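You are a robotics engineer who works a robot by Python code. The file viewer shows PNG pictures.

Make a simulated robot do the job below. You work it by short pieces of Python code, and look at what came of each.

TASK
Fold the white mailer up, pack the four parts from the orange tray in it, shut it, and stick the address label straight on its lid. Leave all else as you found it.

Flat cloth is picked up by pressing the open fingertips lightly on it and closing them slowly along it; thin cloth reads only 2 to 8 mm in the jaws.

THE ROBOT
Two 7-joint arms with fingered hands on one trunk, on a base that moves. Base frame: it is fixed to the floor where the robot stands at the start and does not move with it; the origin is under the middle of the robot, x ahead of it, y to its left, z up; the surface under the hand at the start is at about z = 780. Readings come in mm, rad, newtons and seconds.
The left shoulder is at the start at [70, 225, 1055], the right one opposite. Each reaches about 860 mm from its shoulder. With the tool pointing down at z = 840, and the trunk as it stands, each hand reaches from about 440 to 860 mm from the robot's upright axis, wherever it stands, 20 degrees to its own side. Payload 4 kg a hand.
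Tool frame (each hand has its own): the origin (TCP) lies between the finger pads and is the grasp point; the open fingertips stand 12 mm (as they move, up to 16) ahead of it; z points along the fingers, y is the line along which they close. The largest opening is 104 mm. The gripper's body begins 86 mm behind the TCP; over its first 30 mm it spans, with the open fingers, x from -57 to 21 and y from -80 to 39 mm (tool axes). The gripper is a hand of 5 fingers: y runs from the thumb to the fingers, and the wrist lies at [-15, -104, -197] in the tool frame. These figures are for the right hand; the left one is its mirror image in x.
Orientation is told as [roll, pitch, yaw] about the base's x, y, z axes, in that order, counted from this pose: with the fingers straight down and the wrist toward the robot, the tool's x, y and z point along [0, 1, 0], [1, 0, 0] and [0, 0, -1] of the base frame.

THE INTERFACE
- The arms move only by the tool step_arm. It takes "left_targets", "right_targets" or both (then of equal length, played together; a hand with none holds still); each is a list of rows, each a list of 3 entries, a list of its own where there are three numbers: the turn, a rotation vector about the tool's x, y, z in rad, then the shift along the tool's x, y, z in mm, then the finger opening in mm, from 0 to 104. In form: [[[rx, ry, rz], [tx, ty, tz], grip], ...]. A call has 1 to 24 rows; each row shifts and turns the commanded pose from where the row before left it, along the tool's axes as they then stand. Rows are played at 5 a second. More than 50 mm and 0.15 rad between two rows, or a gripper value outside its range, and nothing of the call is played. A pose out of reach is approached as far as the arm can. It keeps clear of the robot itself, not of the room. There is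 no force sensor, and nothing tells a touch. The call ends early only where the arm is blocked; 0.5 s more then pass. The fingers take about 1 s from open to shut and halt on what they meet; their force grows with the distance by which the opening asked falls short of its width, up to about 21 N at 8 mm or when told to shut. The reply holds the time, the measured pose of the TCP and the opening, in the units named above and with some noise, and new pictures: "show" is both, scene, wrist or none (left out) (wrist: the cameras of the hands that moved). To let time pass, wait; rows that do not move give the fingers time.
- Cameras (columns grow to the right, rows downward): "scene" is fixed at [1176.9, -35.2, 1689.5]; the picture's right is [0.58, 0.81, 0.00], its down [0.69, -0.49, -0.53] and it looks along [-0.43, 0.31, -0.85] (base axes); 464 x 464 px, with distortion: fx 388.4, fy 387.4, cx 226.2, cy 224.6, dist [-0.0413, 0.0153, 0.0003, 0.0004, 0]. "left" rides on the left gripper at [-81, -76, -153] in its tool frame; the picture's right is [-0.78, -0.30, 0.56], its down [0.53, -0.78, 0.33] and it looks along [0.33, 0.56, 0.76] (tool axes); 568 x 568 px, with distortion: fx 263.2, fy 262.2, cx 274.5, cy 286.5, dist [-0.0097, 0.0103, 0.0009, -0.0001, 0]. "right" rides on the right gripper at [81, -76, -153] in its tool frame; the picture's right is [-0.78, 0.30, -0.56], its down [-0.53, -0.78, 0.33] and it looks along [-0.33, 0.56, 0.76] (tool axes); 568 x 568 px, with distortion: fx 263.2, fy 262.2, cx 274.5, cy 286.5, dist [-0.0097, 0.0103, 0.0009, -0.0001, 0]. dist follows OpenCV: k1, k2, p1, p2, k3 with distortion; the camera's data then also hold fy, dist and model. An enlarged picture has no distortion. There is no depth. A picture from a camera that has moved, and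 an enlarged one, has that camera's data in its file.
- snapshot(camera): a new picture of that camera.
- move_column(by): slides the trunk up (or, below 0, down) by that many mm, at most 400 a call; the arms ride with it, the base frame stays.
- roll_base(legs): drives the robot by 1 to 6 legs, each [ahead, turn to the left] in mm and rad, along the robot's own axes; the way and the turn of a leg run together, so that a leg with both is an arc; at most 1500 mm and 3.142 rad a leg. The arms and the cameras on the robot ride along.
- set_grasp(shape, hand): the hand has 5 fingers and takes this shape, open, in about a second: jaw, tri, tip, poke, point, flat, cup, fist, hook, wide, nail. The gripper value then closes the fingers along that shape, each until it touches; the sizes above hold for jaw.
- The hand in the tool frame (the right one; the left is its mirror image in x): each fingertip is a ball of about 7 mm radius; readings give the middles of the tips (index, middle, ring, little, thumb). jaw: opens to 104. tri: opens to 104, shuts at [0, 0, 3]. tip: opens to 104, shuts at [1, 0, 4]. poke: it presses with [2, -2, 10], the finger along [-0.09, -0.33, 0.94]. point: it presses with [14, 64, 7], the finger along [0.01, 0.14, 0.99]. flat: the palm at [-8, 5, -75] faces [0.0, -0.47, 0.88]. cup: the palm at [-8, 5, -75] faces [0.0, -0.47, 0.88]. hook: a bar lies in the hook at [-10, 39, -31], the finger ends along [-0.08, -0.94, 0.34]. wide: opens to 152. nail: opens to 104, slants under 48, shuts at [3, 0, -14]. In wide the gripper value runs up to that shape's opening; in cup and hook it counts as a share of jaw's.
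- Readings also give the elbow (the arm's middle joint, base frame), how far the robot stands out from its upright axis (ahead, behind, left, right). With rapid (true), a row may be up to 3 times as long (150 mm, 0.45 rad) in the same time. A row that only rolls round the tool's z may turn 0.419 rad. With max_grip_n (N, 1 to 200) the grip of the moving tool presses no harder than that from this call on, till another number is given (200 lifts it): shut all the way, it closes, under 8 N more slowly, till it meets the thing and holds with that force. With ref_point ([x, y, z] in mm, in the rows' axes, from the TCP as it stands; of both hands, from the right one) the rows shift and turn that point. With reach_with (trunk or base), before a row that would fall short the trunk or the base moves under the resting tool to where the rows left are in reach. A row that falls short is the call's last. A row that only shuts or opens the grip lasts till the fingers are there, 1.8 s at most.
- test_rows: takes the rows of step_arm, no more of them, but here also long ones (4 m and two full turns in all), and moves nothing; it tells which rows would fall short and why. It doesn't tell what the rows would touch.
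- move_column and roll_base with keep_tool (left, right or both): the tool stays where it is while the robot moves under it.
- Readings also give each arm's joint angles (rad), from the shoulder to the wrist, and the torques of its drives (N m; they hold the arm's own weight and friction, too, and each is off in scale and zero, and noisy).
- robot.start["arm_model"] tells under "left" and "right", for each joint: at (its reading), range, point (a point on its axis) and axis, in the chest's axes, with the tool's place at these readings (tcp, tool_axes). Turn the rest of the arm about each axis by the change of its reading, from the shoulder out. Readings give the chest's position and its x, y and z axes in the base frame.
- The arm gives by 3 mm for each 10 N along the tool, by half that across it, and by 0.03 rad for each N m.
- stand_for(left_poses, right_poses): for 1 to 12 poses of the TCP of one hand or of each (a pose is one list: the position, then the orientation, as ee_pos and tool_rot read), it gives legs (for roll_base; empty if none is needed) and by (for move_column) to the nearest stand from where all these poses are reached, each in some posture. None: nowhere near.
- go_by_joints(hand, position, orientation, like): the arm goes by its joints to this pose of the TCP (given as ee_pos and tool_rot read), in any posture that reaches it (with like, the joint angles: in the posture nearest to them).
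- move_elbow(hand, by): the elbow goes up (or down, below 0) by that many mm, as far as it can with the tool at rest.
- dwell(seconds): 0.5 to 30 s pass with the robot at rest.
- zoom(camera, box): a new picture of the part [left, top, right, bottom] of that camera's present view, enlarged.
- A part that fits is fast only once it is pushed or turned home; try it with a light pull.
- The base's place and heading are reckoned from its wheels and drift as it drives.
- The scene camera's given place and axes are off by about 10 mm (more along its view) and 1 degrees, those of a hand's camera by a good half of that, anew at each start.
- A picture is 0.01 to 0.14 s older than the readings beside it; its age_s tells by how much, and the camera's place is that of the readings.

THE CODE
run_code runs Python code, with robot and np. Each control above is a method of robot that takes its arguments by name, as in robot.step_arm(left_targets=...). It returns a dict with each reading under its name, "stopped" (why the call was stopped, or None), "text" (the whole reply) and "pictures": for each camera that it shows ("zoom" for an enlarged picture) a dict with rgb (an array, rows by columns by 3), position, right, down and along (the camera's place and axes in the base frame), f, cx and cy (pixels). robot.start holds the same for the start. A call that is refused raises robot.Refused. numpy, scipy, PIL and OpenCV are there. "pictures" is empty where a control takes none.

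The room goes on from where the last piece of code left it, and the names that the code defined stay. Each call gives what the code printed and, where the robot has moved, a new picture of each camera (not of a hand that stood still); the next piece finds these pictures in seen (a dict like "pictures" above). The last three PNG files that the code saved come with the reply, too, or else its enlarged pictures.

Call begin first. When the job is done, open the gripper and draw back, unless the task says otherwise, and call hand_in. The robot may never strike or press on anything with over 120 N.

Request:
begin()

```text
The code runs in /workdir/runs/start0.
clock: 0.0
left_ee_pos: [403.5, 458.9, 978.2]
left_tool_rot: [0.0, 0.0, 0.0]
left_grip_width: 103.7
left_shape: jaw
left_fingertips: [[-5.9, 57.5, 2.9], [11.4, 58.6, 4.3], [28.5, 60.0, -0.1], [42.7, 56.8, -19.1], [0.2, -59.0, 1.8]]
left_joint angles: [0.126, 1.187, 0.63, 2.08, 1.314, -1.794, 0.271]
left_joint torques: [5.77, 13.18, 4.16, 0.69, -0.24, 0.65, -0.03]
left_elbow: [98.9, 537.6, 943.8]
right_ee_pos: [551.9, -4.6, 1064.2]
right_tool_rot: [-0.001, 0.0, 0.001]
right_grip_width: 103.7
right_shape: jaw
right_fingertips: [[6.1, 58.2, 2.9], [-10.4, 59.0, 3.2], [-28.7, 59.5, -0.2], [-42.9, 56.7, -19.4], [0.0, -59.4, 2.3]]
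right_joint angles: [1.829, 0.286, -1.253, 1.593, -1.944, 1.768, -1.932]
right_joint torques: [13.04, 0.26, 9.54, -1.16, -0.69, -0.32, 0.15]
right_elbow: [378.8, -299.6, 1141.9]
trunk travel left (down, up): [-550.0, 390.0]
robot x, y, heading: [1.9, -0.3, -0.004]
stands out: [628.0, 270.0, 606.0, 370.0]
chest position: [-0.4, 0.8, 1054.5]
chest axes: [[1.0, 0.0, -0.0002], [0.0, 1.0, -0.0002], [0.0002, 0.0002, 1.0]]
at 0 s; pictures: scene, right, left
```

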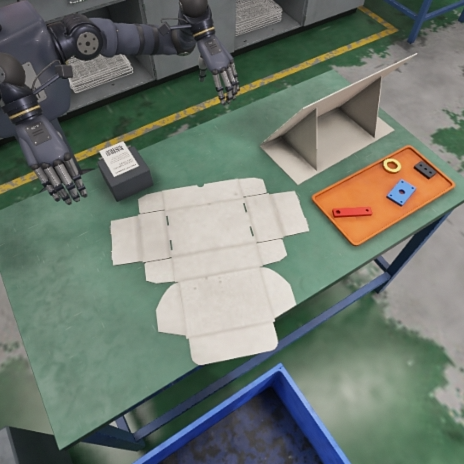

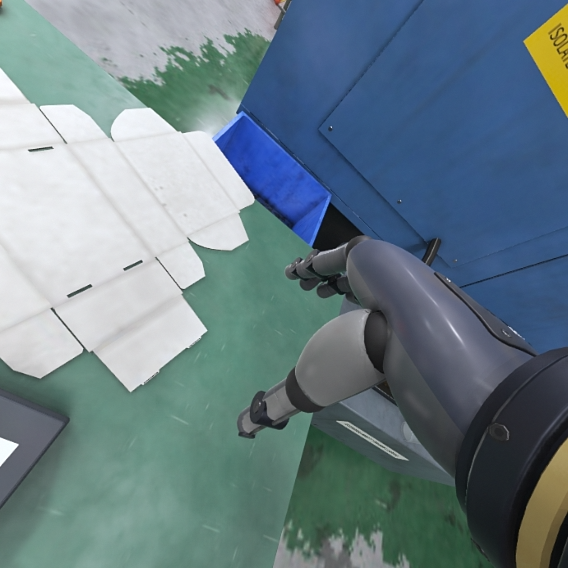

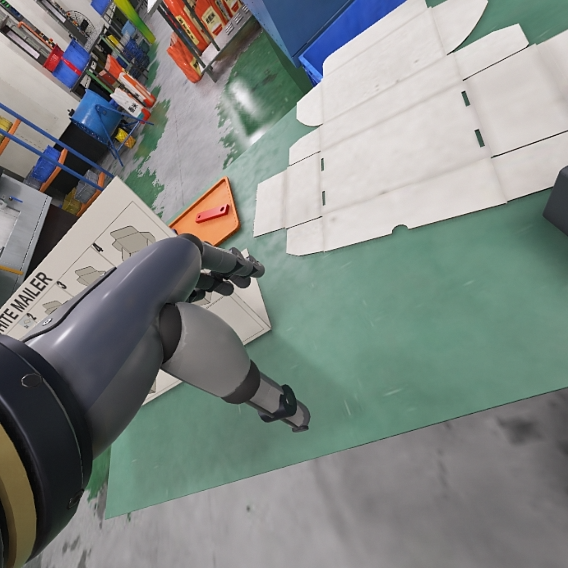

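```python
import json
from PIL import Image
print({k:(v if k not in('pictures','arm_model','text') else '...') for k,v in robot.start.items()})
print(json.dumps(robot.start['arm_model'],default=str))
for c,p in robot.start['pictures'].items(): print(c,{k:v for k,v in p.items() if k!='rgb'})
def save(p,name):
    Image.fromarray(p['rgb']).save(name)
z=robot.zoom(camera='scene',box=[100,160,330,390]); save(z['pictures']['zoom'],'a.png'); Z1=z['pictures']['zoom']; print(Z1['rgb'].shape,{k:v for k,v in Z1.items() if k!='rgb'})
z=robot.zoom(camera='scene',box=[305,120,460,275]); save(z['pictures']['zoom'],'b.png'); Z2=z['pictures']['zoom']
z=robot.zoom(camera='scene',box=[85,130,165,210]); save(z['pictures']['zoom'],'c.png'); Z3=z['pictures']['zoom']
```

```text
{'stopped': None, 'text': '...', 'clock': 0.0, 'left_ee_pos': [403.5, 458.9, 978.2], 'left_tool_rot': [0.0, 0.0, 0.0], 'left_grip_width': 103.7, 'left_shape': 'jaw', 'left_fingertips': [[-5.9, 57.5, 2.9], [11.4, 58.6, 4.3], [28.5, 60.0, -0.1], [42.7, 56.8, -19.1], [0.2, -59.0, 1.8]], 'left_joint angles': [0.126, 1.187, 0.63, 2.08, 1.314, -1.794, 0.271], 'left_joint torques': [5.77, 13.18, 4.16, 0.69, -0.24, 0.65, -0.03], 'left_elbow': [98.9, 537.6, 943.8], 'right_ee_pos': [551.9, -4.6, 1064.2], 'right_tool_rot': [-0.001, 0.0, 0.001], 'right_grip_width': 103.7, 'right_shape': 'jaw', 'right_fingertips': [[6.1, 58.2, 2.9], [-10.4, 59.0, 3.2], [-28.7, 59.5, -0.2], [-42.9, 56.7, -19.4], [0.0, -59.4, 2.3]], 'right_joint angles': [1.829, 0.286, -1.253, 1.593, -1.944, 1.768, -1.932], 'right_joint torques': [13.04, 0.26, 9.54, -1.16, -0.69, -0.32, 0.15], 'right_elbow': [378.8, -299.6, 1141.9], 'trunk travel left (down, up)': [-550.0, 390.0], 'robot x, y, heading': [1.9, -0.3, -0.004], 'stands out': [628.0, 270.0, 606.0, 370.0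], 'chest position': [-0.4, 0.8, 1054.5], 'chest axes': [[1.0, 0.0, -0.0002], [0.0, 1.0, -0.0002], [0.0002, 0.0002, 1.0]], 'pictures': '...', 'arm_model': '...'}
{"left": {"at": [0.12531, 1.18752, 0.62971, 2.08113, 1.31371, -1.79402, 0.27088], "range": [[-1.15192, 2.96706], [-0.40143, 2.56563], [-2.56563, 2.56563], [0.03491, 2.51327], [-2.86234, 2.86234], [-2.00713, 2.00713], [-3.00197, 3.00197]], "point": [[69.8, 154.8, 0.1], [69.8, 224.8, 0.1], [74.5, 316.6, -36.6], [100.0, 535.3, -109.4], [169.2, 527.7, -35.9], [299.2, 472.7, 120.5], [332.4, 472.7, 76.6]], "axis": [[0.0, -1.0, -0.0002], [0.9921, 0.0, 0.1251], [-0.0468, -0.9275, 0.3708], [0.6781, -0.3021, -0.67], [-0.6171, 0.261, -0.7423], [-0.2137, -0.9635, -0.1612], [-0.6019, -0.0001, 0.7986]], "slides": [false, false, false, false, false, false, false], "tcp": [403.7, 457.7, -76.7], "tool_axes": [[0.0, 1.0, 0.0002], [1.0, 0.0, 0.0001], [0.0001, 0.0002, -1.0]]}, "right": {"at": [1.8298, 0.28658, -1.2535, 1.59261, -1.94412, 1.76767, -1.93243], "range": [[-1.15192, 2.96706], [-0.40143, 2.56563], [-2.56563, 2.56563], [0.03491, 2.51327], [-2.86234, 2.86234], [-2.00713, 2.00713], [-3.00197, 3.00197]], "point": [[69.8, -155.2, 0.0], [69.8, -225.2, 0.0], [161.6, -253.2, 24.4], [379.4, -300.3, 88.6], [413.8, -214.5, 129.8], [447.4, -21.2, 206.8], [480.5, -21.2, 162.9]], "axis": [[0.0, -1.0, -0.0002], [0.2563, 0.0002, -0.9666], [0.9272, -0.2828, 0.2458], [-0.3287, -0.2994, 0.8957], [0.1594, 0.9172, 0.3651], [-0.7469, 0.3539, -0.563], [0.602, 0.0001, -0.7985]], "slides": [false, false, false, false, false, false, false], "tcp": [551.9, -6.2, 9.6], "tool_axes": [[0.0, 1.0, 0.0001], [1.0, 0.0, 0.0002], [0.0002, 0.0001, -1.0]]}}
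scene {'position': array([1176.9,  -35.2, 1689.5]), 'right': array([0.5842, 0.8116, 0.    ]), 'down': array([ 0.687 , -0.4945, -0.5325]), 'along': array([-0.4321,  0.3111, -0.8465]), 'f': 388.4, 'cx': 226.2, 'cy': 224.6, 'fy': 387.4, 'dist': array([-0.0413,  0.0153,  0.0003,  0.0004,  0.    ]), 'model': 'radial', 'age_s': 0.088}
right {'position': array([ 475.2,   75.6, 1218. ]), 'right': array([ 0.2959, -0.7757,  0.5575]), 'down': array([-0.7764, -0.5353, -0.3327]), 'along': array([ 0.5565, -0.3343, -0.7606]), 'f': 263.2, 'cx': 274.5, 'cy': 286.5, 'fy': 262.2, 'dist': array([-0.0097,  0.0103,  0.0009, -0.0001,  0.    ]), 'model': 'radial', 'age_s': 0.078}
left {'position': array([ 327.3,  376.2, 1131.7]), 'right': array([-0.2971, -0.7754, -0.5572]), 'down': array([-0.7766,  0.5357, -0.3315]), 'along': array([ 0.5555,  0.3343, -0.7614]), 'f': 263.2, 'cx': 274.5, 'cy': 286.5, 'fy': 262.2, 'dist': array([-0.0097,  0.0103,  0.0009, -0.0001,  0.    ]), 'model': 'radial', 'age_s': 0.094}
(464, 464, 3) {'position': array([1176.9,  -35.2, 1689.5]), 'right': array([0.5842, 0.8116, 0.    ]), 'down': array([ 0.687 , -0.4945, -0.5325]), 'along': array([-0.4321,  0.3111, -0.8465]), 'f': 774.1, 'cx': 254.7, 'cy': 129.8, 'age_s': 0.088}
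at 0 s; pictures: a.png, b.png, c.png
```

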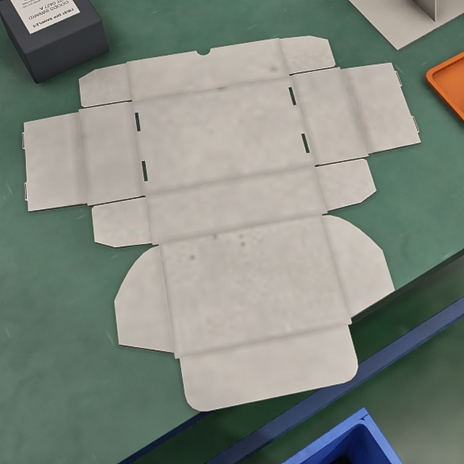

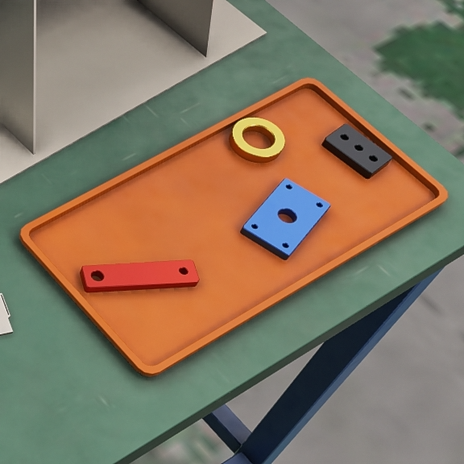

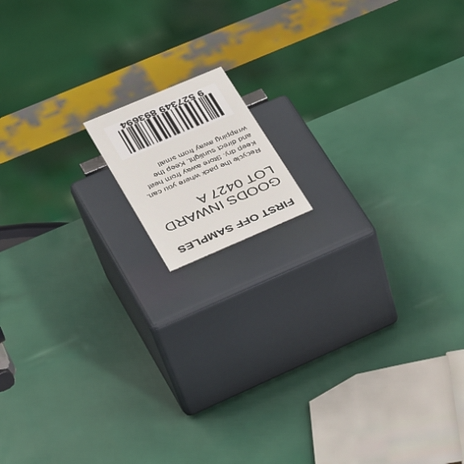

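```python
import cv2, time
from scipy.spatial.transform import Rotation as Rot
np.set_printoptions(precision=1,suppress=True,linewidth=150)
R0=np.array([[0,1,0],[1,0,0],[0,0,-1.]]).T
def rpy2R(r): return Rot.from_euler('xyz',r).as_matrix()@R0
def R2rpy(R): return Rot.from_matrix(R@R0.T).as_euler('xyz')
def ray(p,u,v):
    fx=p['f'];fy=p.get('fy',fx)
    if 'dist' in p and p['dist'] is not None:
        K=np.array([[fx,0,p['cx']],[0,fy,p['cy']],[0,0,1]])
        x,y=cv2.undistortPoints(np.array([[[u,v]]],float),K,np.array(p['dist'],float))[0,0]
    else: x=(u-p['cx'])/fx;y=(v-p['cy'])/fy
    d=x*np.array(p['right'])+y*np.array(p['down'])+np.array(p['along'])
    return np.array(p['position'],float),d/np.linalg.norm(d)
def onz(p,u,v,z):
    o,d=ray(p,u,v); return o+d*(z-o[2])/d[2]
def proj(p,X):
    X=np.atleast_2d(np.array(X,float))-p['position']
    c=np.stack([X@p['right'],X@p['down'],X@p['along']],1)
    x=c[:,0]/c[:,2];y=c[:,1]/c[:,2]
    if 'dist' in p and p['dist'] is not None:
        k1,k2,p1,p2,k3=p['dist'];r2=x*x+y*y;f=1+k1*r2+k2*r2*r2+k3*r2**3
        x,y=x*f+2*p1*x*y+p2*(r2+2*x*x),y*f+p1*(r2+2*y*y)+2*p2*x*y
    return np.stack([p['f']*x+p['cx'],p.get('fy',p['f'])*y+p['cy']],1)
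def tri(*obs):
    A=np.zeros((3,3));b=np.zeros(3);rs=[]
    for p,u,v in obs:
        o,d=ray(p,u,v);M=np.eye(3)-np.outer(d,d);A+=M;b+=M@o;rs.append((o,M))
    X=np.linalg.solve(A,b);return X,[round(float(np.linalg.norm(M@(X-o))),1) for o,M in rs]
for n,(u,v) in dict(f_l=(126,62),f_r=(280,39),base_fl=(133,101),base_fr=(290,75),base_bl=(148,197),base_br=(314,166),lid_bl=(159,244),lid_br=(323,214),lid_l=(175,358),lid_r=(351,322),flapR=(420,142),flapR2=(391,63),flapL=(25,122),flapL2=(27,211)).items():
    print(n,onz(Z1,u,v,782))
S0=robot.start['pictures']
for n,(u,v) in dict(tab1=(58,449),tab2=(333,69),tab3=(0,210),s1=(260,147),s2=(298,184),s3=(393,129)).items(): print(n,onz(S0['scene'],u,v,780))
z=robot.zoom(camera='left',box=[0,160,290,450]); save(z['pictures']['zoom'],'a.png')
```

```text
f_l [508.2 213.8 782. ]
f_r [605.6 422.7 782. ]
base_fl [573.7 186.4 782. ]
base_fr [667.4 394.7 782. ]
base_bl [716.4 123.7 782. ]
base_br [807.  329.5 782. ]
lid_bl [781.6 100.  782. ]
lid_br [870.  294.8 782. ]
lid_l [914.9  38.7 782. ]
lid_r [1001.8  233.   782. ]
flapR [862.1 470.7 782. ]
flapR2 [736.5 527.8 782. ]
flapL [516.2  46.  782. ]
flapL2 [642.  -14.6 782. ]
tab1 [ 953.7 -300.5  780. ]
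tab2 [ 385.7 1027.3  780. ]
tab3 [ 292.6 -199.2  780. ]
s1 [538.6 556.4 780. ]
s2 [721.3 555.3 780. ]
s3 [730.8 966.2 780. ]
at 0 s; pictures: a.png
```

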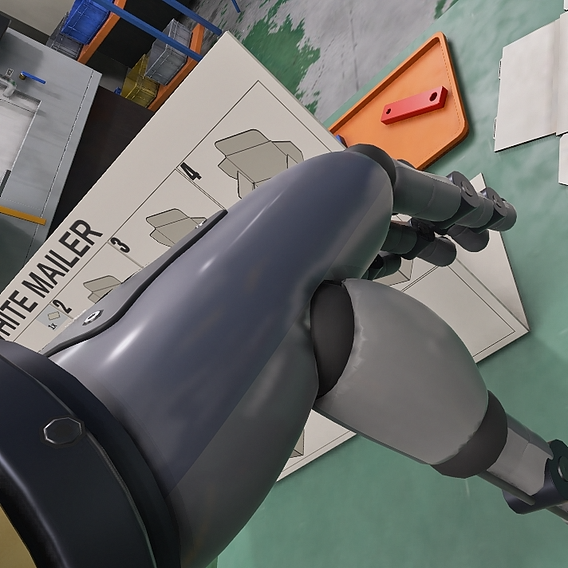

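```python
ST=dict(robot.start)
CMD={}
GR={'left':104,'right':104}
def upd(r):
    for k,v in r.items():
        if k not in('pictures',): ST[k]=v
    if r.get('stopped'): print('STOPPED:',r['stopped'])
    return r
def meas(h): return np.array(ST[h+'_ee_pos'],float),rpy2R(ST[h+'_tool_rot'])
def sync(h=None):
    for k in ([h] if h else ['left','right']): CMD[k]=meas(k)
sync()
def interp(p0,Ra,p1,Rb,step=40,astep=0.13,n=None):
    rv=Rot.from_matrix(Ra.T@Rb).as_rotvec()
    if n is None: n=max(1,int(np.ceil(max(np.linalg.norm(p1-p0)/step,np.linalg.norm(rv)/astep))))
    return [(p0+(p1-p0)*i/n,Ra@Rot.from_rotvec(rv*i/n).as_matrix()) for i in range(1,n+1)]
def torows(start,poses,grips):
    rows=[];p,R=start
    for (q,Q),g in zip(poses,grips):
        rows.append([[float(a) for a in Rot.from_matrix(R.T@Q).as_rotvec()],[float(a) for a in R.T@(q-p)],float(g)]);p,R=q,Q
    return rows
def play(L=None,R=None,gl=None,gr=None,show='none',**kw):
    # L,R: lists of absolute poses (p,R)
    P={};G={}
    for h,ps,g in(('left',L,gl),('right',R,gr)):
        if ps is not None: P[h]=list(ps);G[h]=g
    n=max(len(v) for v in P.values())
    for h in P:
        g=G[h]
        if g is None: g=GR[h]
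        if np.isscalar(g): g=[g]*len(P[h])
        g=list(g)
        while len(P[h])<n: P[h].append(P[h][-1]);g.append(g[-1])
        G[h]=g
    r=None
    for i in range(0,n,24):
        a={h+'_targets':torows(CMD[h],P[h][i:i+24],G[h][i:i+24]) for h in P}
        last=i+24>=n
        if last and show!='none': a['show']=show
        r=upd(robot.step_arm(**a,**kw))
        for h in P: CMD[h]=P[h][i:i+24][-1];GR[h]=G[h][i:i+24][-1]
        if r.get('stopped'):
            print(r['text'][:600])
            for h in P: sync(h)
            break
    for h in P:
        p,Rm=meas(h)
        print(h,'pos',p,'err',p-P[h][-1][0],'aerr %.3f'%np.linalg.norm(Rot.from_matrix(Rm.T@P[h][-1][1]).as_rotvec()),'grip',ST[h+'_grip_width'])
    return r
def path(h,wps,step=40,astep=0.13,start=None):
    out=[];p,R=start or CMD[h]
    for q,Q in wps:
        q=p if q is None else np.array(q,float);Q=R if Q is None else Q
        out+=interp(p,R,q,Q,step,astep);p,R=q,Q
    return out
def go(h,p=None,R=None,g=None,step=40,astep=0.13,**kw):
    ps=path(h,[(p,R)],step,astep)
    return play(L=ps,gl=g,**kw) if h=='left' else play(R=ps,gr=g,**kw)
def test(h,wps):
    ps=[];p,R=CMD[h]
    for q,Q in wps:
        q=p if q is None else np.array(q,float);Q=R if Q is None else Q
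        ps.append((q,Q));p,R=q,Q
    r=robot.test_rows(**{h+'_targets':torows(CMD[h],ps,[GR[h]]*len(ps))})
    return r['text']
def snap(c): 
    r=robot.snapshot(camera=c); return r['pictures'][c]
def zoom(c,box,name=None):
    p=robot.zoom(camera=c,box=[int(b) for b in box])['pictures']['zoom']
    if name: save(p,name)
    return p
tp=[400,560,1080];tR=rpy2R([0,-0.2,0.75])
print(test('left',[(tp,tR)]))
```

```text
every row is in reach
left fingertips at the last pose, as now bent (base frame): [[446.0, 594.0, 1088.0], [436.0, 607.0, 1088.0], [424.0, 620.0, 1092.0], [409.0, 626.0, 1110.0], [358.0, 520.0, 1066.0]]
at 0 s; pictures: scene
```

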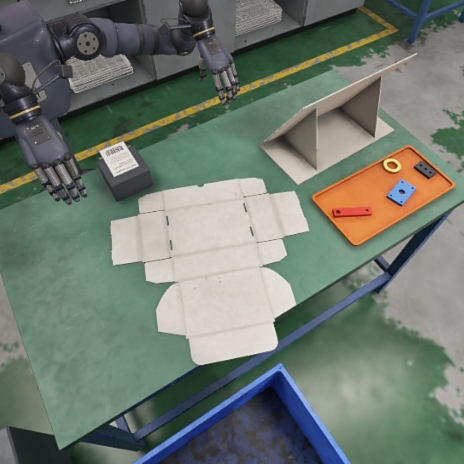

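```python
r=go('left',[330,640,1050],rpy2R([0,-0.25,0.75]))
```

```text
left pos [ 330.1  639.2 1051.7] err [ 0.1 -0.8  1.7] aerr 0.004 grip 103.8
at 2 s; pictures: scene, left
```

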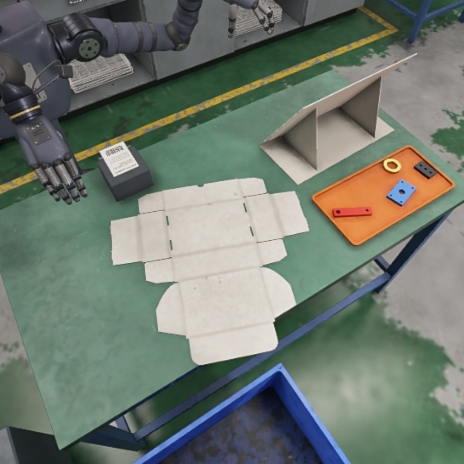

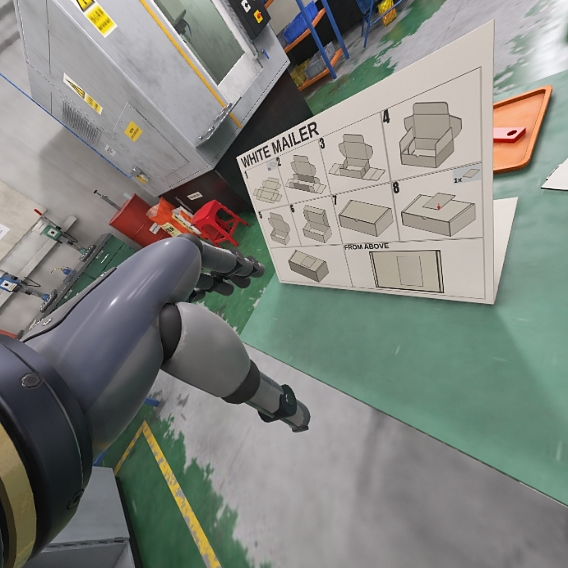

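```python
zoom('left',[235,115,365,245],'a.png');zoom('left',[360,70,495,205],'b.png');zoom('left',[330,160,495,325],'c.png')
```

```text
at 2 s; pictures: a.png, b.png, c.png
```

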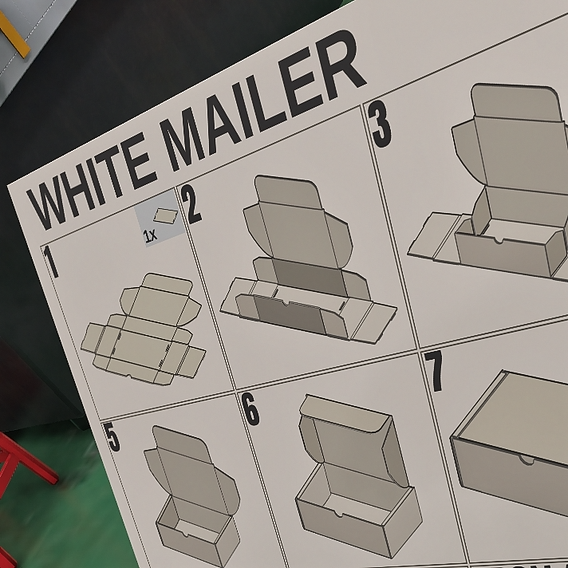

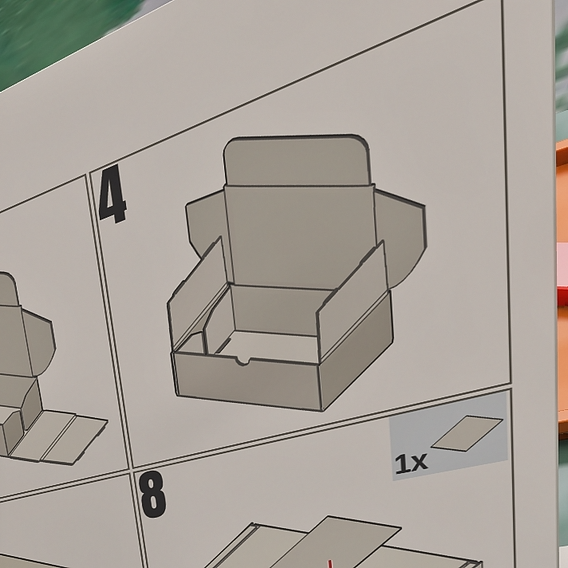

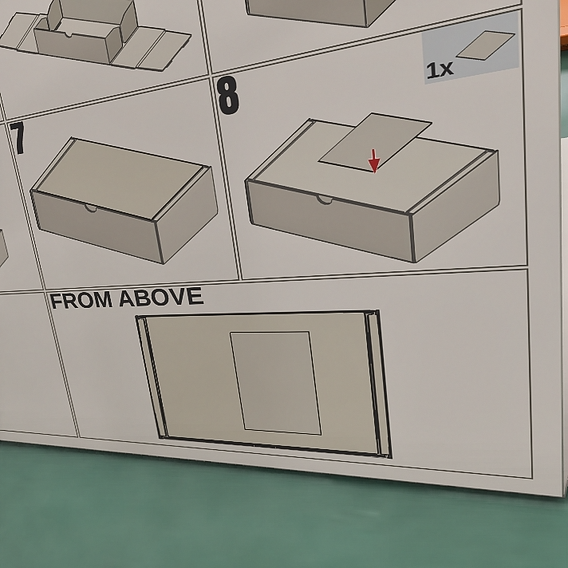

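```python
zoom('left',[278,135,390,200],'a.png');zoom('left',[258,195,340,255],'b.png');zoom('left',[275,235,450,305],'c.png')
```

```text
at 2 s; pictures: a.png, b.png, c.png
```

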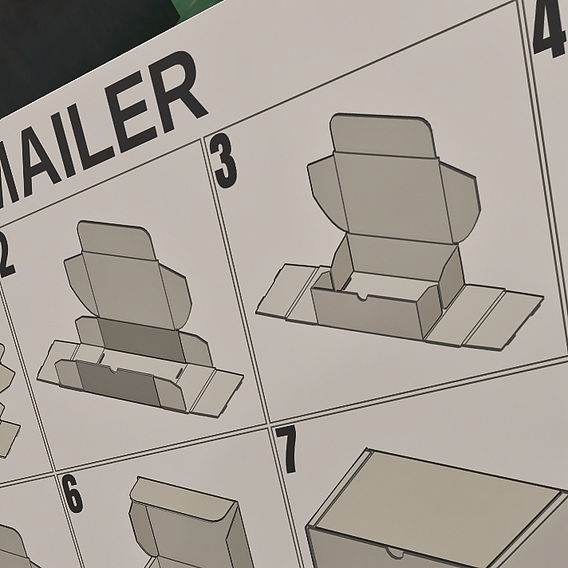

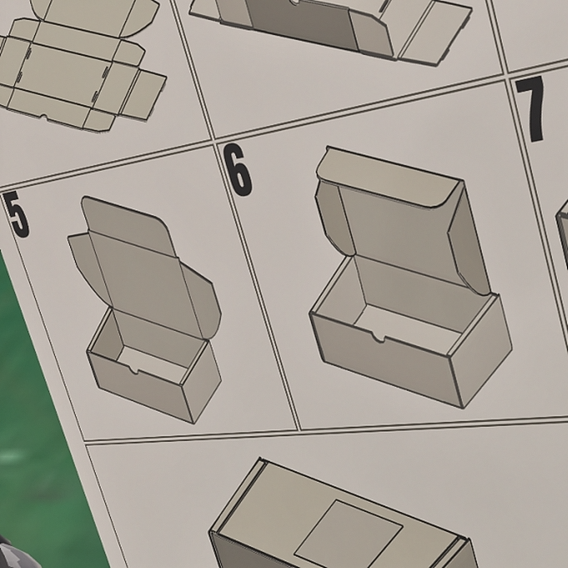

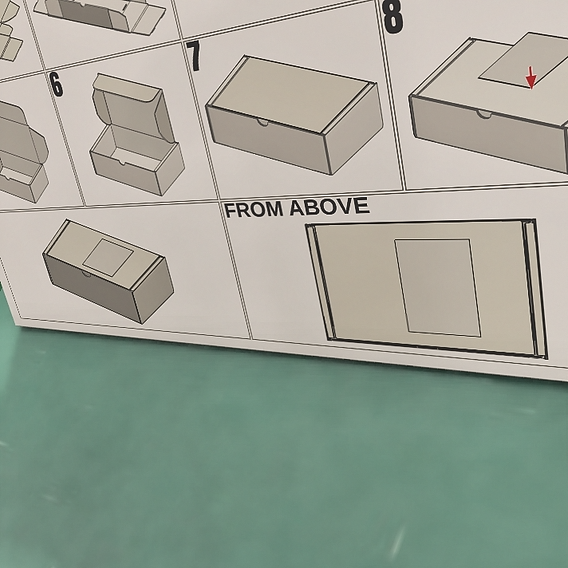

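```python
for u,v in [(105,516),(568,388),(340,452)]: print('edge L',onz(S0['left'],u,v,780))
for u,v in [(275,565),(315,410),(312,248),(150,105)]: print('edge R',onz(S0['right'],u,v,780))
for u,v in [(58,449),(200,366),(464,203),(333,69),(0,210),(160,141)]: print('edge S',onz(S0['scene'],u,v,780))
r=go('left',[450,430,960],rpy2R([0,0,-0.3]))
zoom('right',[0,220,230,450],'a.png')
zoom('right',[60,80,270,290],'b.png')
```

```text
edge L [ 362.8 1035.   780. ]
edge L [310.6 301.6 780. ]
edge L [324.5 528.1 780. ]
edge R [ 371.3 -279.8  780. ]
edge R [ 599.6 -296.3  780. ]
edge R [ 969.  -178.1  780. ]
edge R [1002.5  299.4  780. ]
edge S [ 953.7 -300.5  780. ]
edge S [985.1  29.9 780. ]
edge S [1055.9  903.5  780. ]
edge S [ 385.7 1027.3  780. ]
edge S [ 292.6 -199.2  780. ]
edge S [330.1 312.3 780. ]
left pos [450.5 427.7 959.3] err [ 0.5 -2.3 -0.7] aerr 0.004 grip 103.8
at 4 s; pictures: scene, left, a.png, b.png
```

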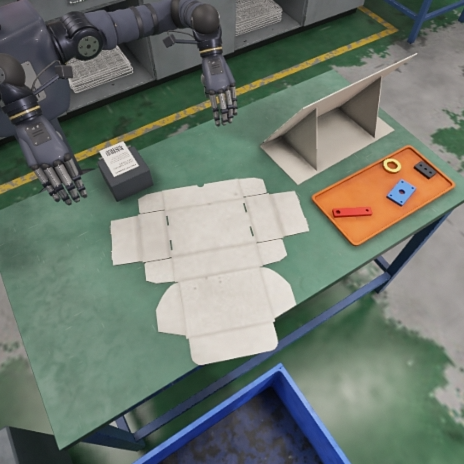

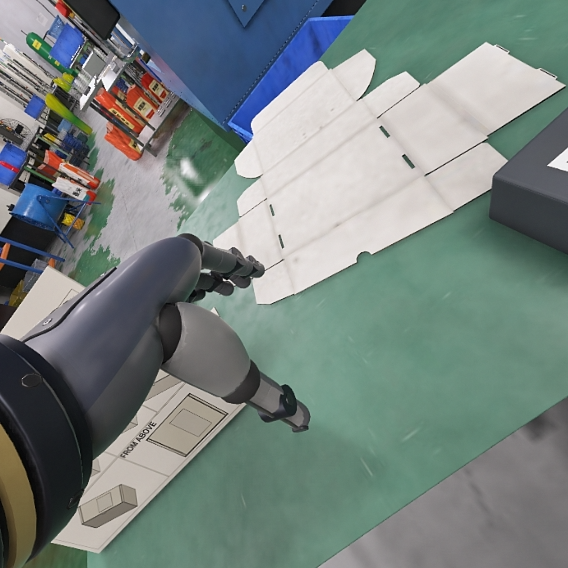

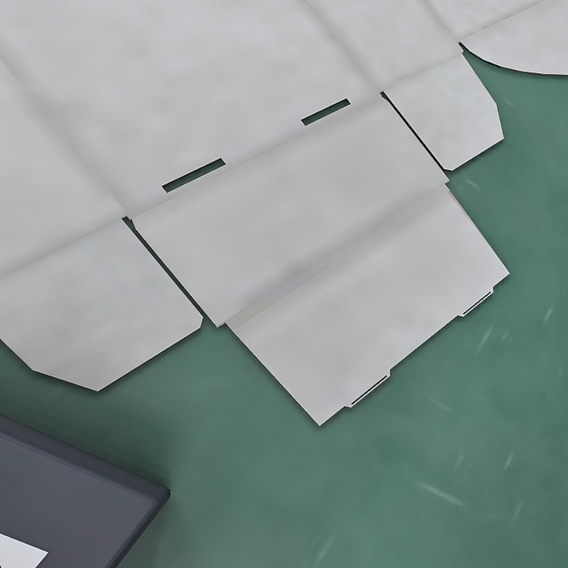

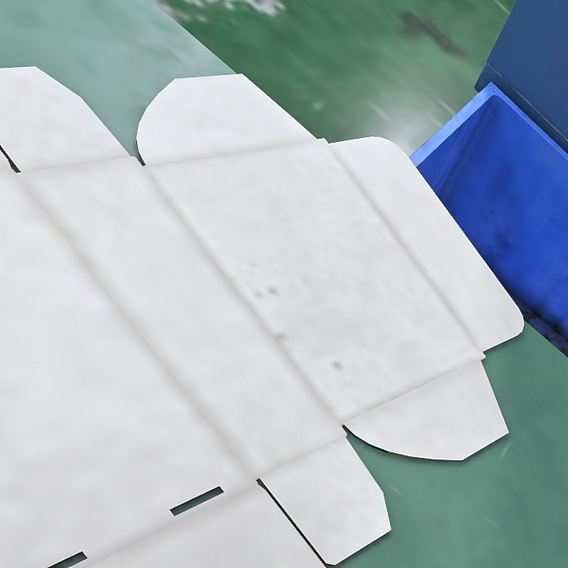

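```python
zoom('left',[440,20,568,148],'a.png')
zoom('left',[330,130,510,310],'b.png')
zoom('left',[220,10,420,210],'c.png')
```

```text
at 4 s; pictures: a.png, b.png, c.png
```

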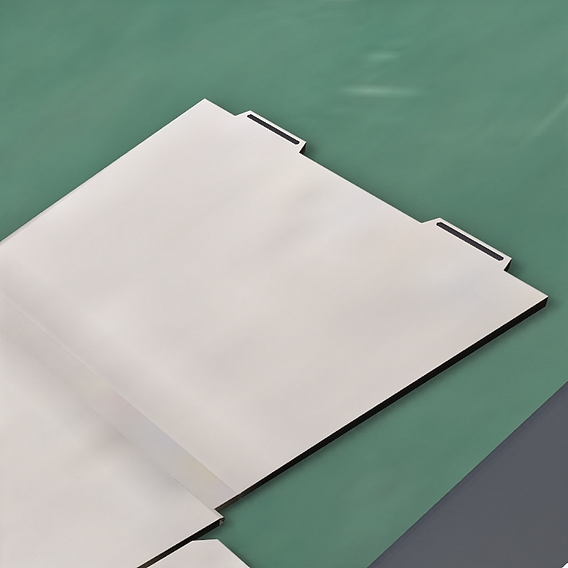

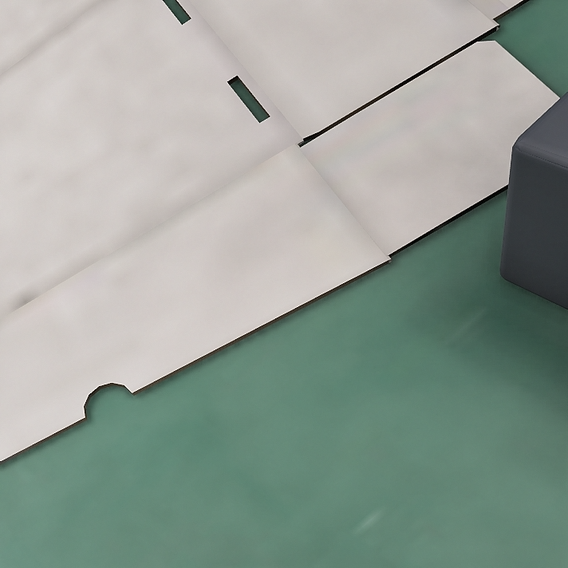

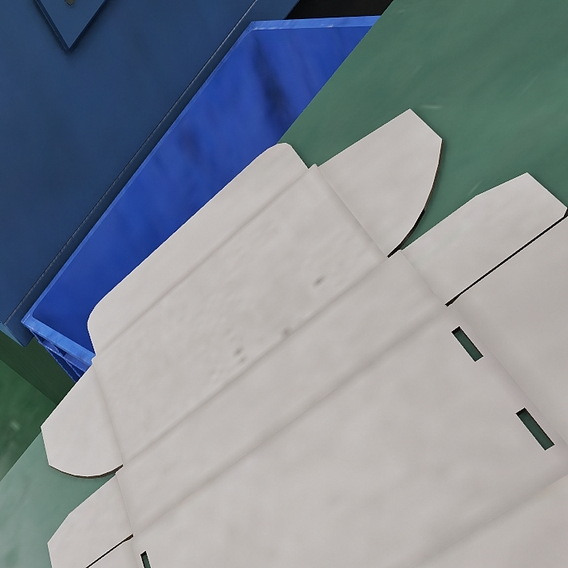

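```python
AM=robot.start['arm_model']
def fk(h,q,full=False):
    m=AM[h];T=np.eye(4);pts=[]
    for i in range(7):
        a=np.array(m['axis'][i]);a=a/np.linalg.norm(a);p=np.array(m['point'][i])
        pts.append(T[:3,:3]@p+T[:3,3])
        Rm=Rot.from_rotvec(a*(q[i]-m['at'][i])).as_matrix();Ti=np.eye(4);Ti[:3,:3]=Rm;Ti[:3,3]=p-Rm@p;T=T@Ti
    p=T[:3,:3]@np.array(m['tcp'])+T[:3,3];Rm=T[:3,:3]@np.array(m['tool_axes']).T
    return (p,Rm,np.array(pts)) if full else (p,Rm)
def chest(): return np.array(ST['chest position']),np.array(ST['chest axes']).T
c,C=chest()
for h in('left','right'):
    p,Rm,pts=fk(h,ST[h+'_joint angles'],True);print(h,c+C@p,ST[h+'_ee_pos']);print(pts)
    print('upper',np.linalg.norm(pts[3]-pts[1]),'fore',np.linalg.norm(pts[5]-pts[3]))
for n,(u,v) in dict(red=(139,275),blue=(286,217),yel=(258,137),blk=(358,148),t1=(20,232),t2=(150,377),t3=(448,197),t4=(308,77)).items(): print(n,onz(Z2,u,v,792))
L1=seen['left'] if 'left' in seen else None
print(tri((S0['scene'],315,109),(S0['left'],116,176)))
print(tri((S0['scene'],260,147),(S0['left'],271,329)) )
```

```text
left [451.3 427.2 960.3] [450.5, 427.7, 959.3]
[[ 69.8 154.8   0.1]
 [ 69.8 224.8   0.1]
 [ 68.9 323.1 -11.2]
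 [ 84.8 553.8 -29.5]
 [176.  540.2  12.4]
 [355.2 471.5  99.4]
 [386.9 462.   55.4]]
upper 330.62479686854925 fore 310.5697217480767
right [ 553.1   -6.5 1065.3] [552.1, -4.8, 1063.9]
[[  69.8 -155.2    0. ]
 [  69.8 -225.2   -0. ]
 [ 161.7 -253.3   24. ]
 [ 379.7 -300.7   87.3]
 [ 414.  -214.7  128. ]
 [ 447.6  -21.   204.1]
 [ 480.7  -21.1  160.2]]
upper 330.66920321320407 fore 310.6316832982412
red [890.  605.9 792. ]
blue [925.6 773.2 792. ]
yel [839.7 830.1 792. ]
blk [909.5 902.  792. ]
t1 [786.2 548.3 792. ]
t2 [974.5 533.6 792. ]
t3 [1003.1  923.5  792. ]
t4 [813.9 938.4 792. ]
(array([ 697.5,  578.3, 1034.2]), [2.2, 2.2])
(array([525.1, 571.2, 761.7]), [2.4, 2.4])
at 4 s; pictures: none, as the robot has not moved
```

```python
tp=[330,420,1000];tR=rpy2R([0,0.35,-1.1])
print(test('left',[(tp,tR)]))
```

```text
every row is in reach
left fingertips at the last pose, as now bent (base frame): [[349.0, 369.0, 977.0], [365.0, 376.0, 976.0], [381.0, 382.0, 979.0], [396.0, 385.0, 998.0], [305.0, 469.0, 1018.0]]
at 4 s; pictures: scene
```

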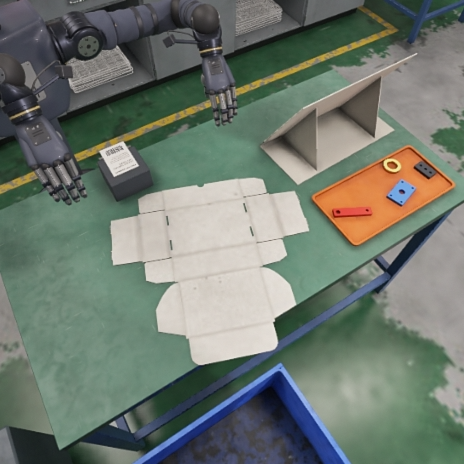

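```python
r=go('left',[260,440,1000],rpy2R([0,0.25,-1.0]))
```

```text
left pos [ 261.1  439.1 1000.2] err [ 1.1 -0.9  0.2] aerr 0.005 grip 103.8
at 6 s; pictures: scene, left
```

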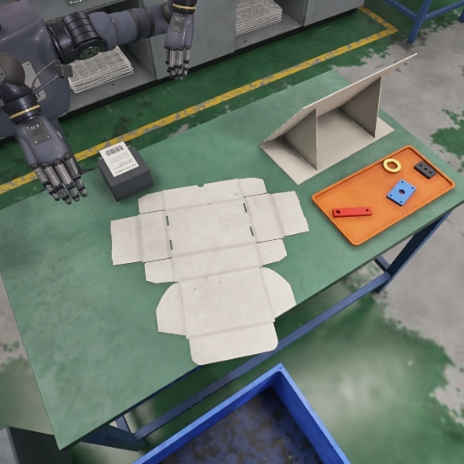

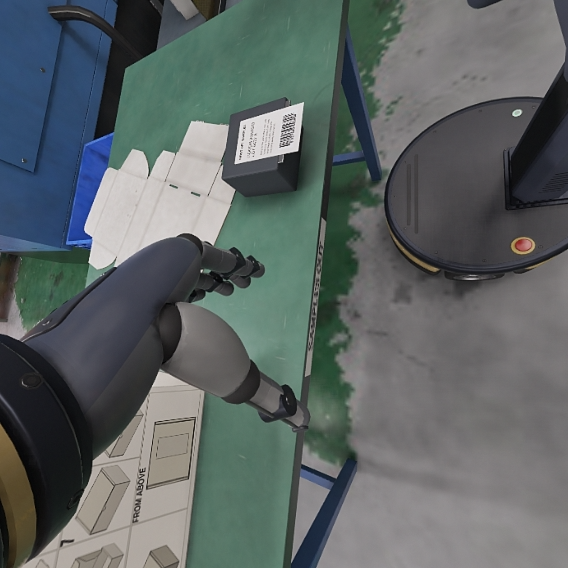

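```python
VIEWS=[]
def grab(h):
    robot.dwell(seconds=0.5)
    r=upd(robot.snapshot(camera=h));p=r['pictures'][h]
    VIEWS.append((h,p,meas(h)));return p
Lp=[([380,400,1000],[0,0.1,-0.8]),([450,380,960],[0,0.2,-0.5]),([520,400,930],[0.2,0.3,-0.7]),([560,330,930],[-0.2,0.3,-0.3]),([580,380,1000],[0,0.4,-1.0]),([480,300,920],[-0.3,0.1,-0.1]),([440,350,1000],[0.25,0.1,0.1]),([400,450,980],[0,0,0])]
for p,o in Lp:
    t=test('left',[(p,rpy2R(o))])
    if not t.startswith('every'): print('skip',p,t[:200]);continue
    go('left',p,rpy2R(o));grab('left')
Rp=[([520,0,1000],[0,0.1,0.4]),([560,50,940],[0,0.3,0.8]),([600,80,930],[-0.2,0.3,0.6]),([560,100,960],[0.25,0.3,0.4]),([600,20,980],[0,0.4,1.1]),([500,0,930],[0.2,0.1,0.9]),([450,-50,1000],[-0.2,0.1,0.5]),([480,-80,980],[0,0,0.2])]
for p,o in Rp:
    t=test('right',[(p,rpy2R(o))])
    if not t.startswith('every'): print('skip',p,t[:200]);continue
    go('right',p,rpy2R(o));grab('right')
ims=[cv2.resize(v[1]['rgb'],(284,284)) for v in VIEWS]
while len(ims)%4: ims.append(np.zeros_like(ims[0]))
Image.fromarray(np.vstack([np.hstack(ims[i:i+4]) for i in range(0,len(ims),4)])).save('a.png')
```

```text
left pos [ 380.8  399.3 1000.5] err [ 0.8 -0.7  0.5] aerr 0.008 grip 103.8
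left pos [450.2 380.3 960.3] err [0.2 0.3 0.3] aerr 0.007 grip 103.8
left pos [519.  399.4 930.4] err [-1.  -0.6  0.4] aerr 0.005 grip 103.8
left pos [561.4 329.5 930.8] err [ 1.4 -0.5  0.8] aerr 0.004 grip 103.8
left pos [ 580.5  378.  1000.8] err [ 0.5 -2.   0.8] aerr 0.007 grip 103.8
left pos [478.4 299.9 918.6] err [-1.6 -0.1 -1.4] aerr 0.008 grip 103.8
left pos [439.2 349.2 999.2] err [-0.8 -0.8 -0.8] aerr 0.009 grip 103.8
left pos [399.1 448.8 978.8] err [-0.9 -1.2 -1.2] aerr 0.003 grip 103.8
right pos [520.2  -1.2 999.2] err [ 0.2 -1.2 -0.8] aerr 0.005 grip 103.7
right pos [559.4  48.3 939.5] err [-0.6 -1.7 -0.5] aerr 0.004 grip 103.6
right pos [601.5  78.3 930.5] err [ 1.5 -1.7  0.5] aerr 0.008 grip 103.6
right pos [559.1  99.2 959.8] err [-0.9 -0.8 -0.2] aerr 0.002 grip 103.6
skip [600, 20, 980] right hand would fall short: row 1 (row 1: joint 7 at its end (1 is at the shoulder); short by 30.0 mm and 0.279 rad; another posture of the arm reaches the last pose; with reach_with the robot looks 
right pos [498.4  -2.1 930. ] err [-1.6 -2.1  0. ] aerr 0.002 grip 103.6
right pos [ 449.3  -49.9 1001.2] err [-0.7  0.1  1.2] aerr 0.007 grip 103.6
right pos [479.  -81.  980.5] err [-1.  -1.   0.5] aerr 0.007 grip 103.6
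at 34 s; pictures: scene, right, left, a.png
```

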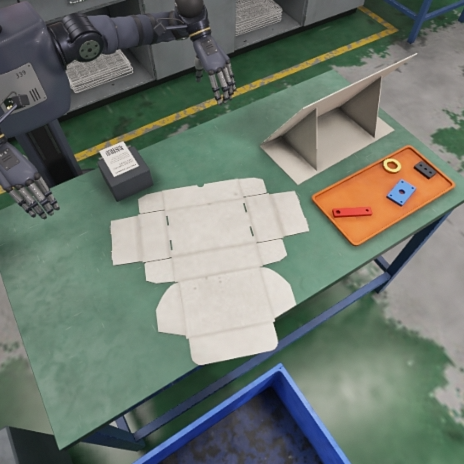

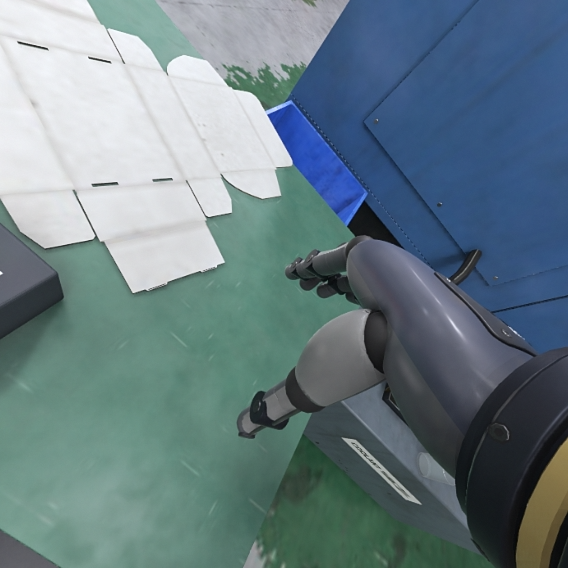

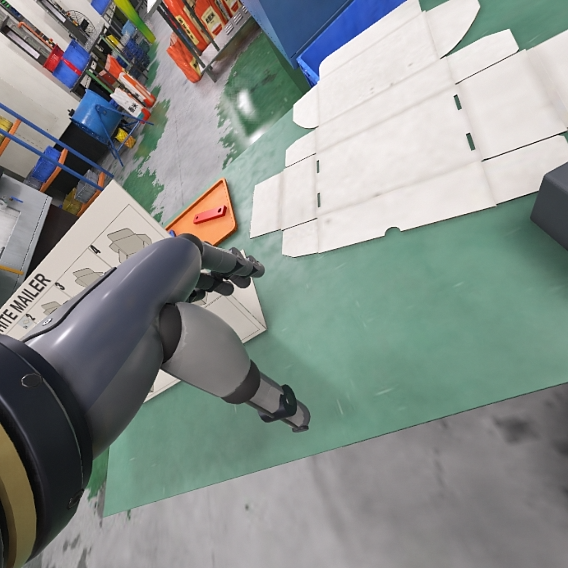

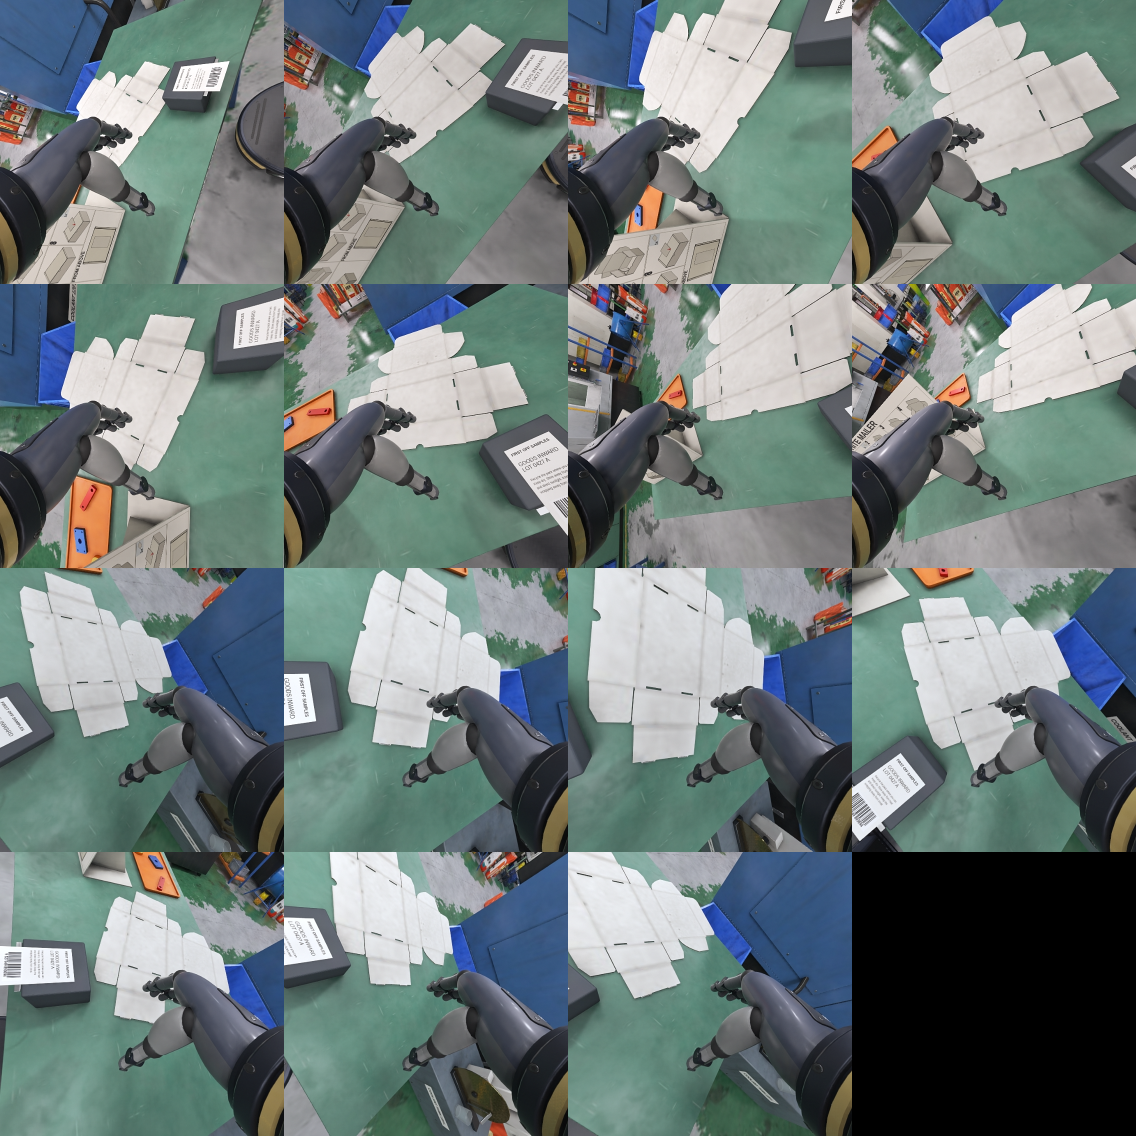

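```python
from scipy.optimize import least_squares
def ortho(p,z,x0,x1,y0,y1,s=1.0,mask=None):
    xs=np.arange(x1,x0,-s);ys=np.arange(y1,y0,-s)
    X,Y=np.meshgrid(xs,ys,indexing='ij')
    P=np.stack([X.ravel(),Y.ravel(),np.full(X.size,z)],1)
    uv=proj(p,P);dep=(P-p['position'])@p['along']
    c=(P-p['position']);bad=(dep<20)|(np.abs(c@p['right'])>1.6*dep)|(np.abs(c@p['down'])>1.6*dep)
    uv[bad]=-100
    uv=uv.reshape(X.shape+(2,)).astype(np.float32)
    im=cv2.remap(p['rgb'],uv[...,0],uv[...,1],cv2.INTER_CUBIC)
    m=cv2.remap(mask if mask is not None else np.full(p['rgb'].shape[:2],255,np.uint8),uv[...,0],uv[...,1],cv2.INTER_NEAREST)
    return im,m,uv
mL=np.full((568,568),255,np.uint8);cv2.fillPoly(mL,[np.array([(0,320),(110,255),(185,222),(275,250),(270,300),(240,320),(270,365),(320,400),(315,445),(240,425),(165,390),(110,460),(90,568),(0,568)])],0)
mR=np.full((568,568),255,np.uint8);cv2.fillPoly(mR,[np.array([(568,335),(440,258),(365,225),(275,255),(280,300),(310,320),(280,365),(228,405),(232,450),(310,428),(385,395),(440,465),(455,568),(568,568)])],0)
sc=snap('scene')
ALL=[(h,p) for h,p,_ in VIEWS]+[('scene',Z1),('scene',Z2),('scene',Z3),('scene',sc)]
sift=cv2.SIFT_create(contrastThreshold=0.012)
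F=[]
for h,p in ALL:
    m={'left':mL,'right':mR}.get(h)
    im,mm,uv=ortho(p,783,280,1080,-300,1000,1.0,m)
    mm=cv2.erode(mm,np.ones((9,9),np.uint8))
    k,d=sift.detectAndCompute(cv2.cvtColor(im,cv2.COLOR_RGB2GRAY),mm)
    pts=np.array([q.pt for q in k]);sz=np.array([q.size for q in k])
    W=np.stack([1080-pts[:,1]+0.25,1000-pts[:,0]+0.25,np.full(len(pts),783)],1)
    ok=sz<14
    a=(proj(p,W)[ok],d[ok])
    k,d=sift.detectAndCompute(cv2.cvtColor(p['rgb'],cv2.COLOR_RGB2GRAY),m)
    ok=np.array([q.size<8 for q in k])
    b=(np.array([q.pt for q in k])[ok]-0.25,d[ok])
    F.append((a,b))
def rays(p,uv):
    fx=p['f'];fy=p.get('fy',fx);K=np.array([[fx,0,p['cx']],[0,fy,p['cy']],[0,0,1]])
    n=cv2.undistortPoints(uv.reshape(-1,1,2).astype(float),K,np.array(p.get('dist',np.zeros(5)),float))[:,0]
    n=np.c_[n,np.ones(len(n))];return n/np.linalg.norm(n,axis=1)[:,None]
def camR(p): 
    M=np.stack([p['right'],p['down'],p['along']],1);U,_,Vt=np.linalg.svd(M);return U@Vt
bf=cv2.BFMatcher();M=[]
for i in range(len(ALL)):
  for j in range(i+1,len(ALL)):
    if ALL[i][0]=='scene' and ALL[j][0]=='scene': continue
    A=[];B=[]
    for t in (0,1):
        mm=bf.knnMatch(F[i][t][1],F[j][t][1],k=2)
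        g=[a for a,b in mm if a.distance<0.72*b.distance]
        A+=[F[i][t][0][a.queryIdx] for a in g];B+=[F[j][t][0][a.trainIdx] for a in g]
    if len(A)<4: continue
    a=rays(ALL[i][1],np.array(A));b=rays(ALL[j][1],np.array(B))
    wa=a@camR(ALL[i][1]).T;wb=b@camR(ALL[j][1]).T;t=ALL[j][1]['position']-ALL[i][1]['position']
    n=np.cross(wa,wb);nn=np.linalg.norm(n,axis=1)
    s=np.einsum('ij,ij->i',np.cross(t,wb),n)/nn**2;s2=np.einsum('ij,ij->i',np.cross(t,wa),n)/nn**2
    gap=np.abs(n@t)/nn
    ok=(s>120)&(s2>120)&(gap<0.03*(s+s2))
    if ok.sum()>=4: M.append((i,j,a[ok],b[ok]))
print(len(M),sum(len(m[2]) for m in M))
from collections import Counter
cn=Counter()
for i,j,a,b in M: cn[(ALL[i][0],ALL[j][0])]+=len(a)
print(cn)
```

```text
153 17479
Counter({('left', 'right'): 6318, ('left', 'left'): 4596, ('right', 'right'): 3570, ('left', 'scene'): 1620, ('right', 'scene'): 1375})
at 34 s; pictures: none, as the robot has not moved
```

```python
idx={'left':0,'right':1,'scene':2};NV=len(VIEWS)
rng=np.random.default_rng(0)
M2=[]
for i,j,a,b in M:
    k=rng.permutation(len(a))[:80];M2.append((i,j,a[k],b[k]))
CR=[camR(p) for h,p in ALL]
def poses(x):
    out=[]
    for i,(h,p) in enumerate(ALL):
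        d=x[6*idx[h]:6*idx[h]+6].copy()
        Rm=CR[i]@Rot.from_rotvec(d[:3]).as_matrix();t=p['position']+CR[i]@d[3:]*100
        if i<NV:
            e=x[18+6*i:24+6*i];E=Rot.from_rotvec(e[:3]).as_matrix();tc=VIEWS[i][2][0]
            Rm=E@Rm;t=tc+E@(t-tc)+e[3:]*100
        out.append((Rm,t))
    return out
def res(x,scale):
    P=poses(x);r=[]
    for i,j,a,b in M2:
        wa=a@P[i][0].T;wb=b@P[j][0].T;t=P[j][1]-P[i][1];t=t/np.linalg.norm(t)
        na=np.cross(t,wa);nb=np.cross(t,wb)
        e=np.einsum('ij,ij->i',na,wb)/np.sqrt((na**2).sum(1)+(nb**2).sum(1))*263/scale
        r.append(np.sign(e)*np.sqrt(np.log1p(e*e)))
    pr=np.r_[[0.01]*3,[0.06]*3,[0.01]*3,[0.06]*3,[0.02]*3,[0.12]*3,np.tile([0.002]*3+[0.005]*3,NV)]
    return np.r_[np.concatenate(r)*0.6,x/pr]
x=np.zeros(18+6*NV)
for scale in (4,1.5,0.5):
    s=least_squares(res,x,args=(scale,),max_nfev=15,x_scale=0.01);x=s.x
    rr=res(x,scale)[:-len(x)]/0.6;e=np.sqrt(np.expm1(rr**2))*scale
    print(scale,np.median(e),np.round(x[:18].reshape(3,6)*[1000,1000,1000,100,100,100],1))
print(np.round(x[18:].reshape(-1,6)*[1000,1000,1000,100,100,100],1))
XC=x.copy()
```

```text
4 0.17374840933235708 [[  6.6  -5.4  -0.    4.8   2.2  -7.7]
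 [  0.7 -16.3   4.5   0.1   0.4  -4.4]
 [ 10.  -10.3  -6.7   0.5  -2.   -1.9]]
1.5 0.1263102932811668 [[  6.   -5.2   0.2   4.7   2.   -8.2]
 [  0.1 -17.4   5.5   0.4   0.2  -4.8]
 [  8.7  -9.5  -8.8  -0.6  -4.   -3.6]]
0.5 0.10717760540651335 [[  5.4  -4.8   0.4   4.5   1.9  -8.2]
 [ -0.4 -18.    5.7   0.4   0.1  -4.9]
 [  6.2  -8.1  -9.4  -2.1  -6.8  -4.2]]
[[-0.8 -0.4 -0.5  0.5 -0.1  0.2]
 [-1.  -0.1  0.4 -0.1 -0.2  0.7]
 [-0.1 -0.  -0.4 -0.3 -0.2  0. ]
 [ 0.2 -0.5 -0.   0.5  0.2  0.5]
 [-0.2  0.2 -0.4 -0.4 -0.   0. ]
 [ 1.4  0.9 -1.1 -0.1 -0.2 -1.1]
 [-0.1  0.7  2.1 -0.5  0.3 -0.3]
 [-0.  -0.7 -0.2  0.2 -0.1 -0. ]
 [ 0.8 -1.2  1.1  1.2  0.2 -0.3]
 [ 0.5 -1.   0.3  0.2  0.2  0.4]
 [-1.7  0.8  0.   0.4 -0.1 -0.4]
 [ 1.  -0.4 -0.7 -0.6  0.3 -0. ]
 [-0.4 -0.1 -1.1  0.1 -0.4  0.2]
 [ 0.5  1.5 -1.  -0.7 -0.   0.3]
 [-0.3  0.5  0.8 -0.5  0.1 -0.2]]
at 34 s; pictures: none, as the robot has not moved
```

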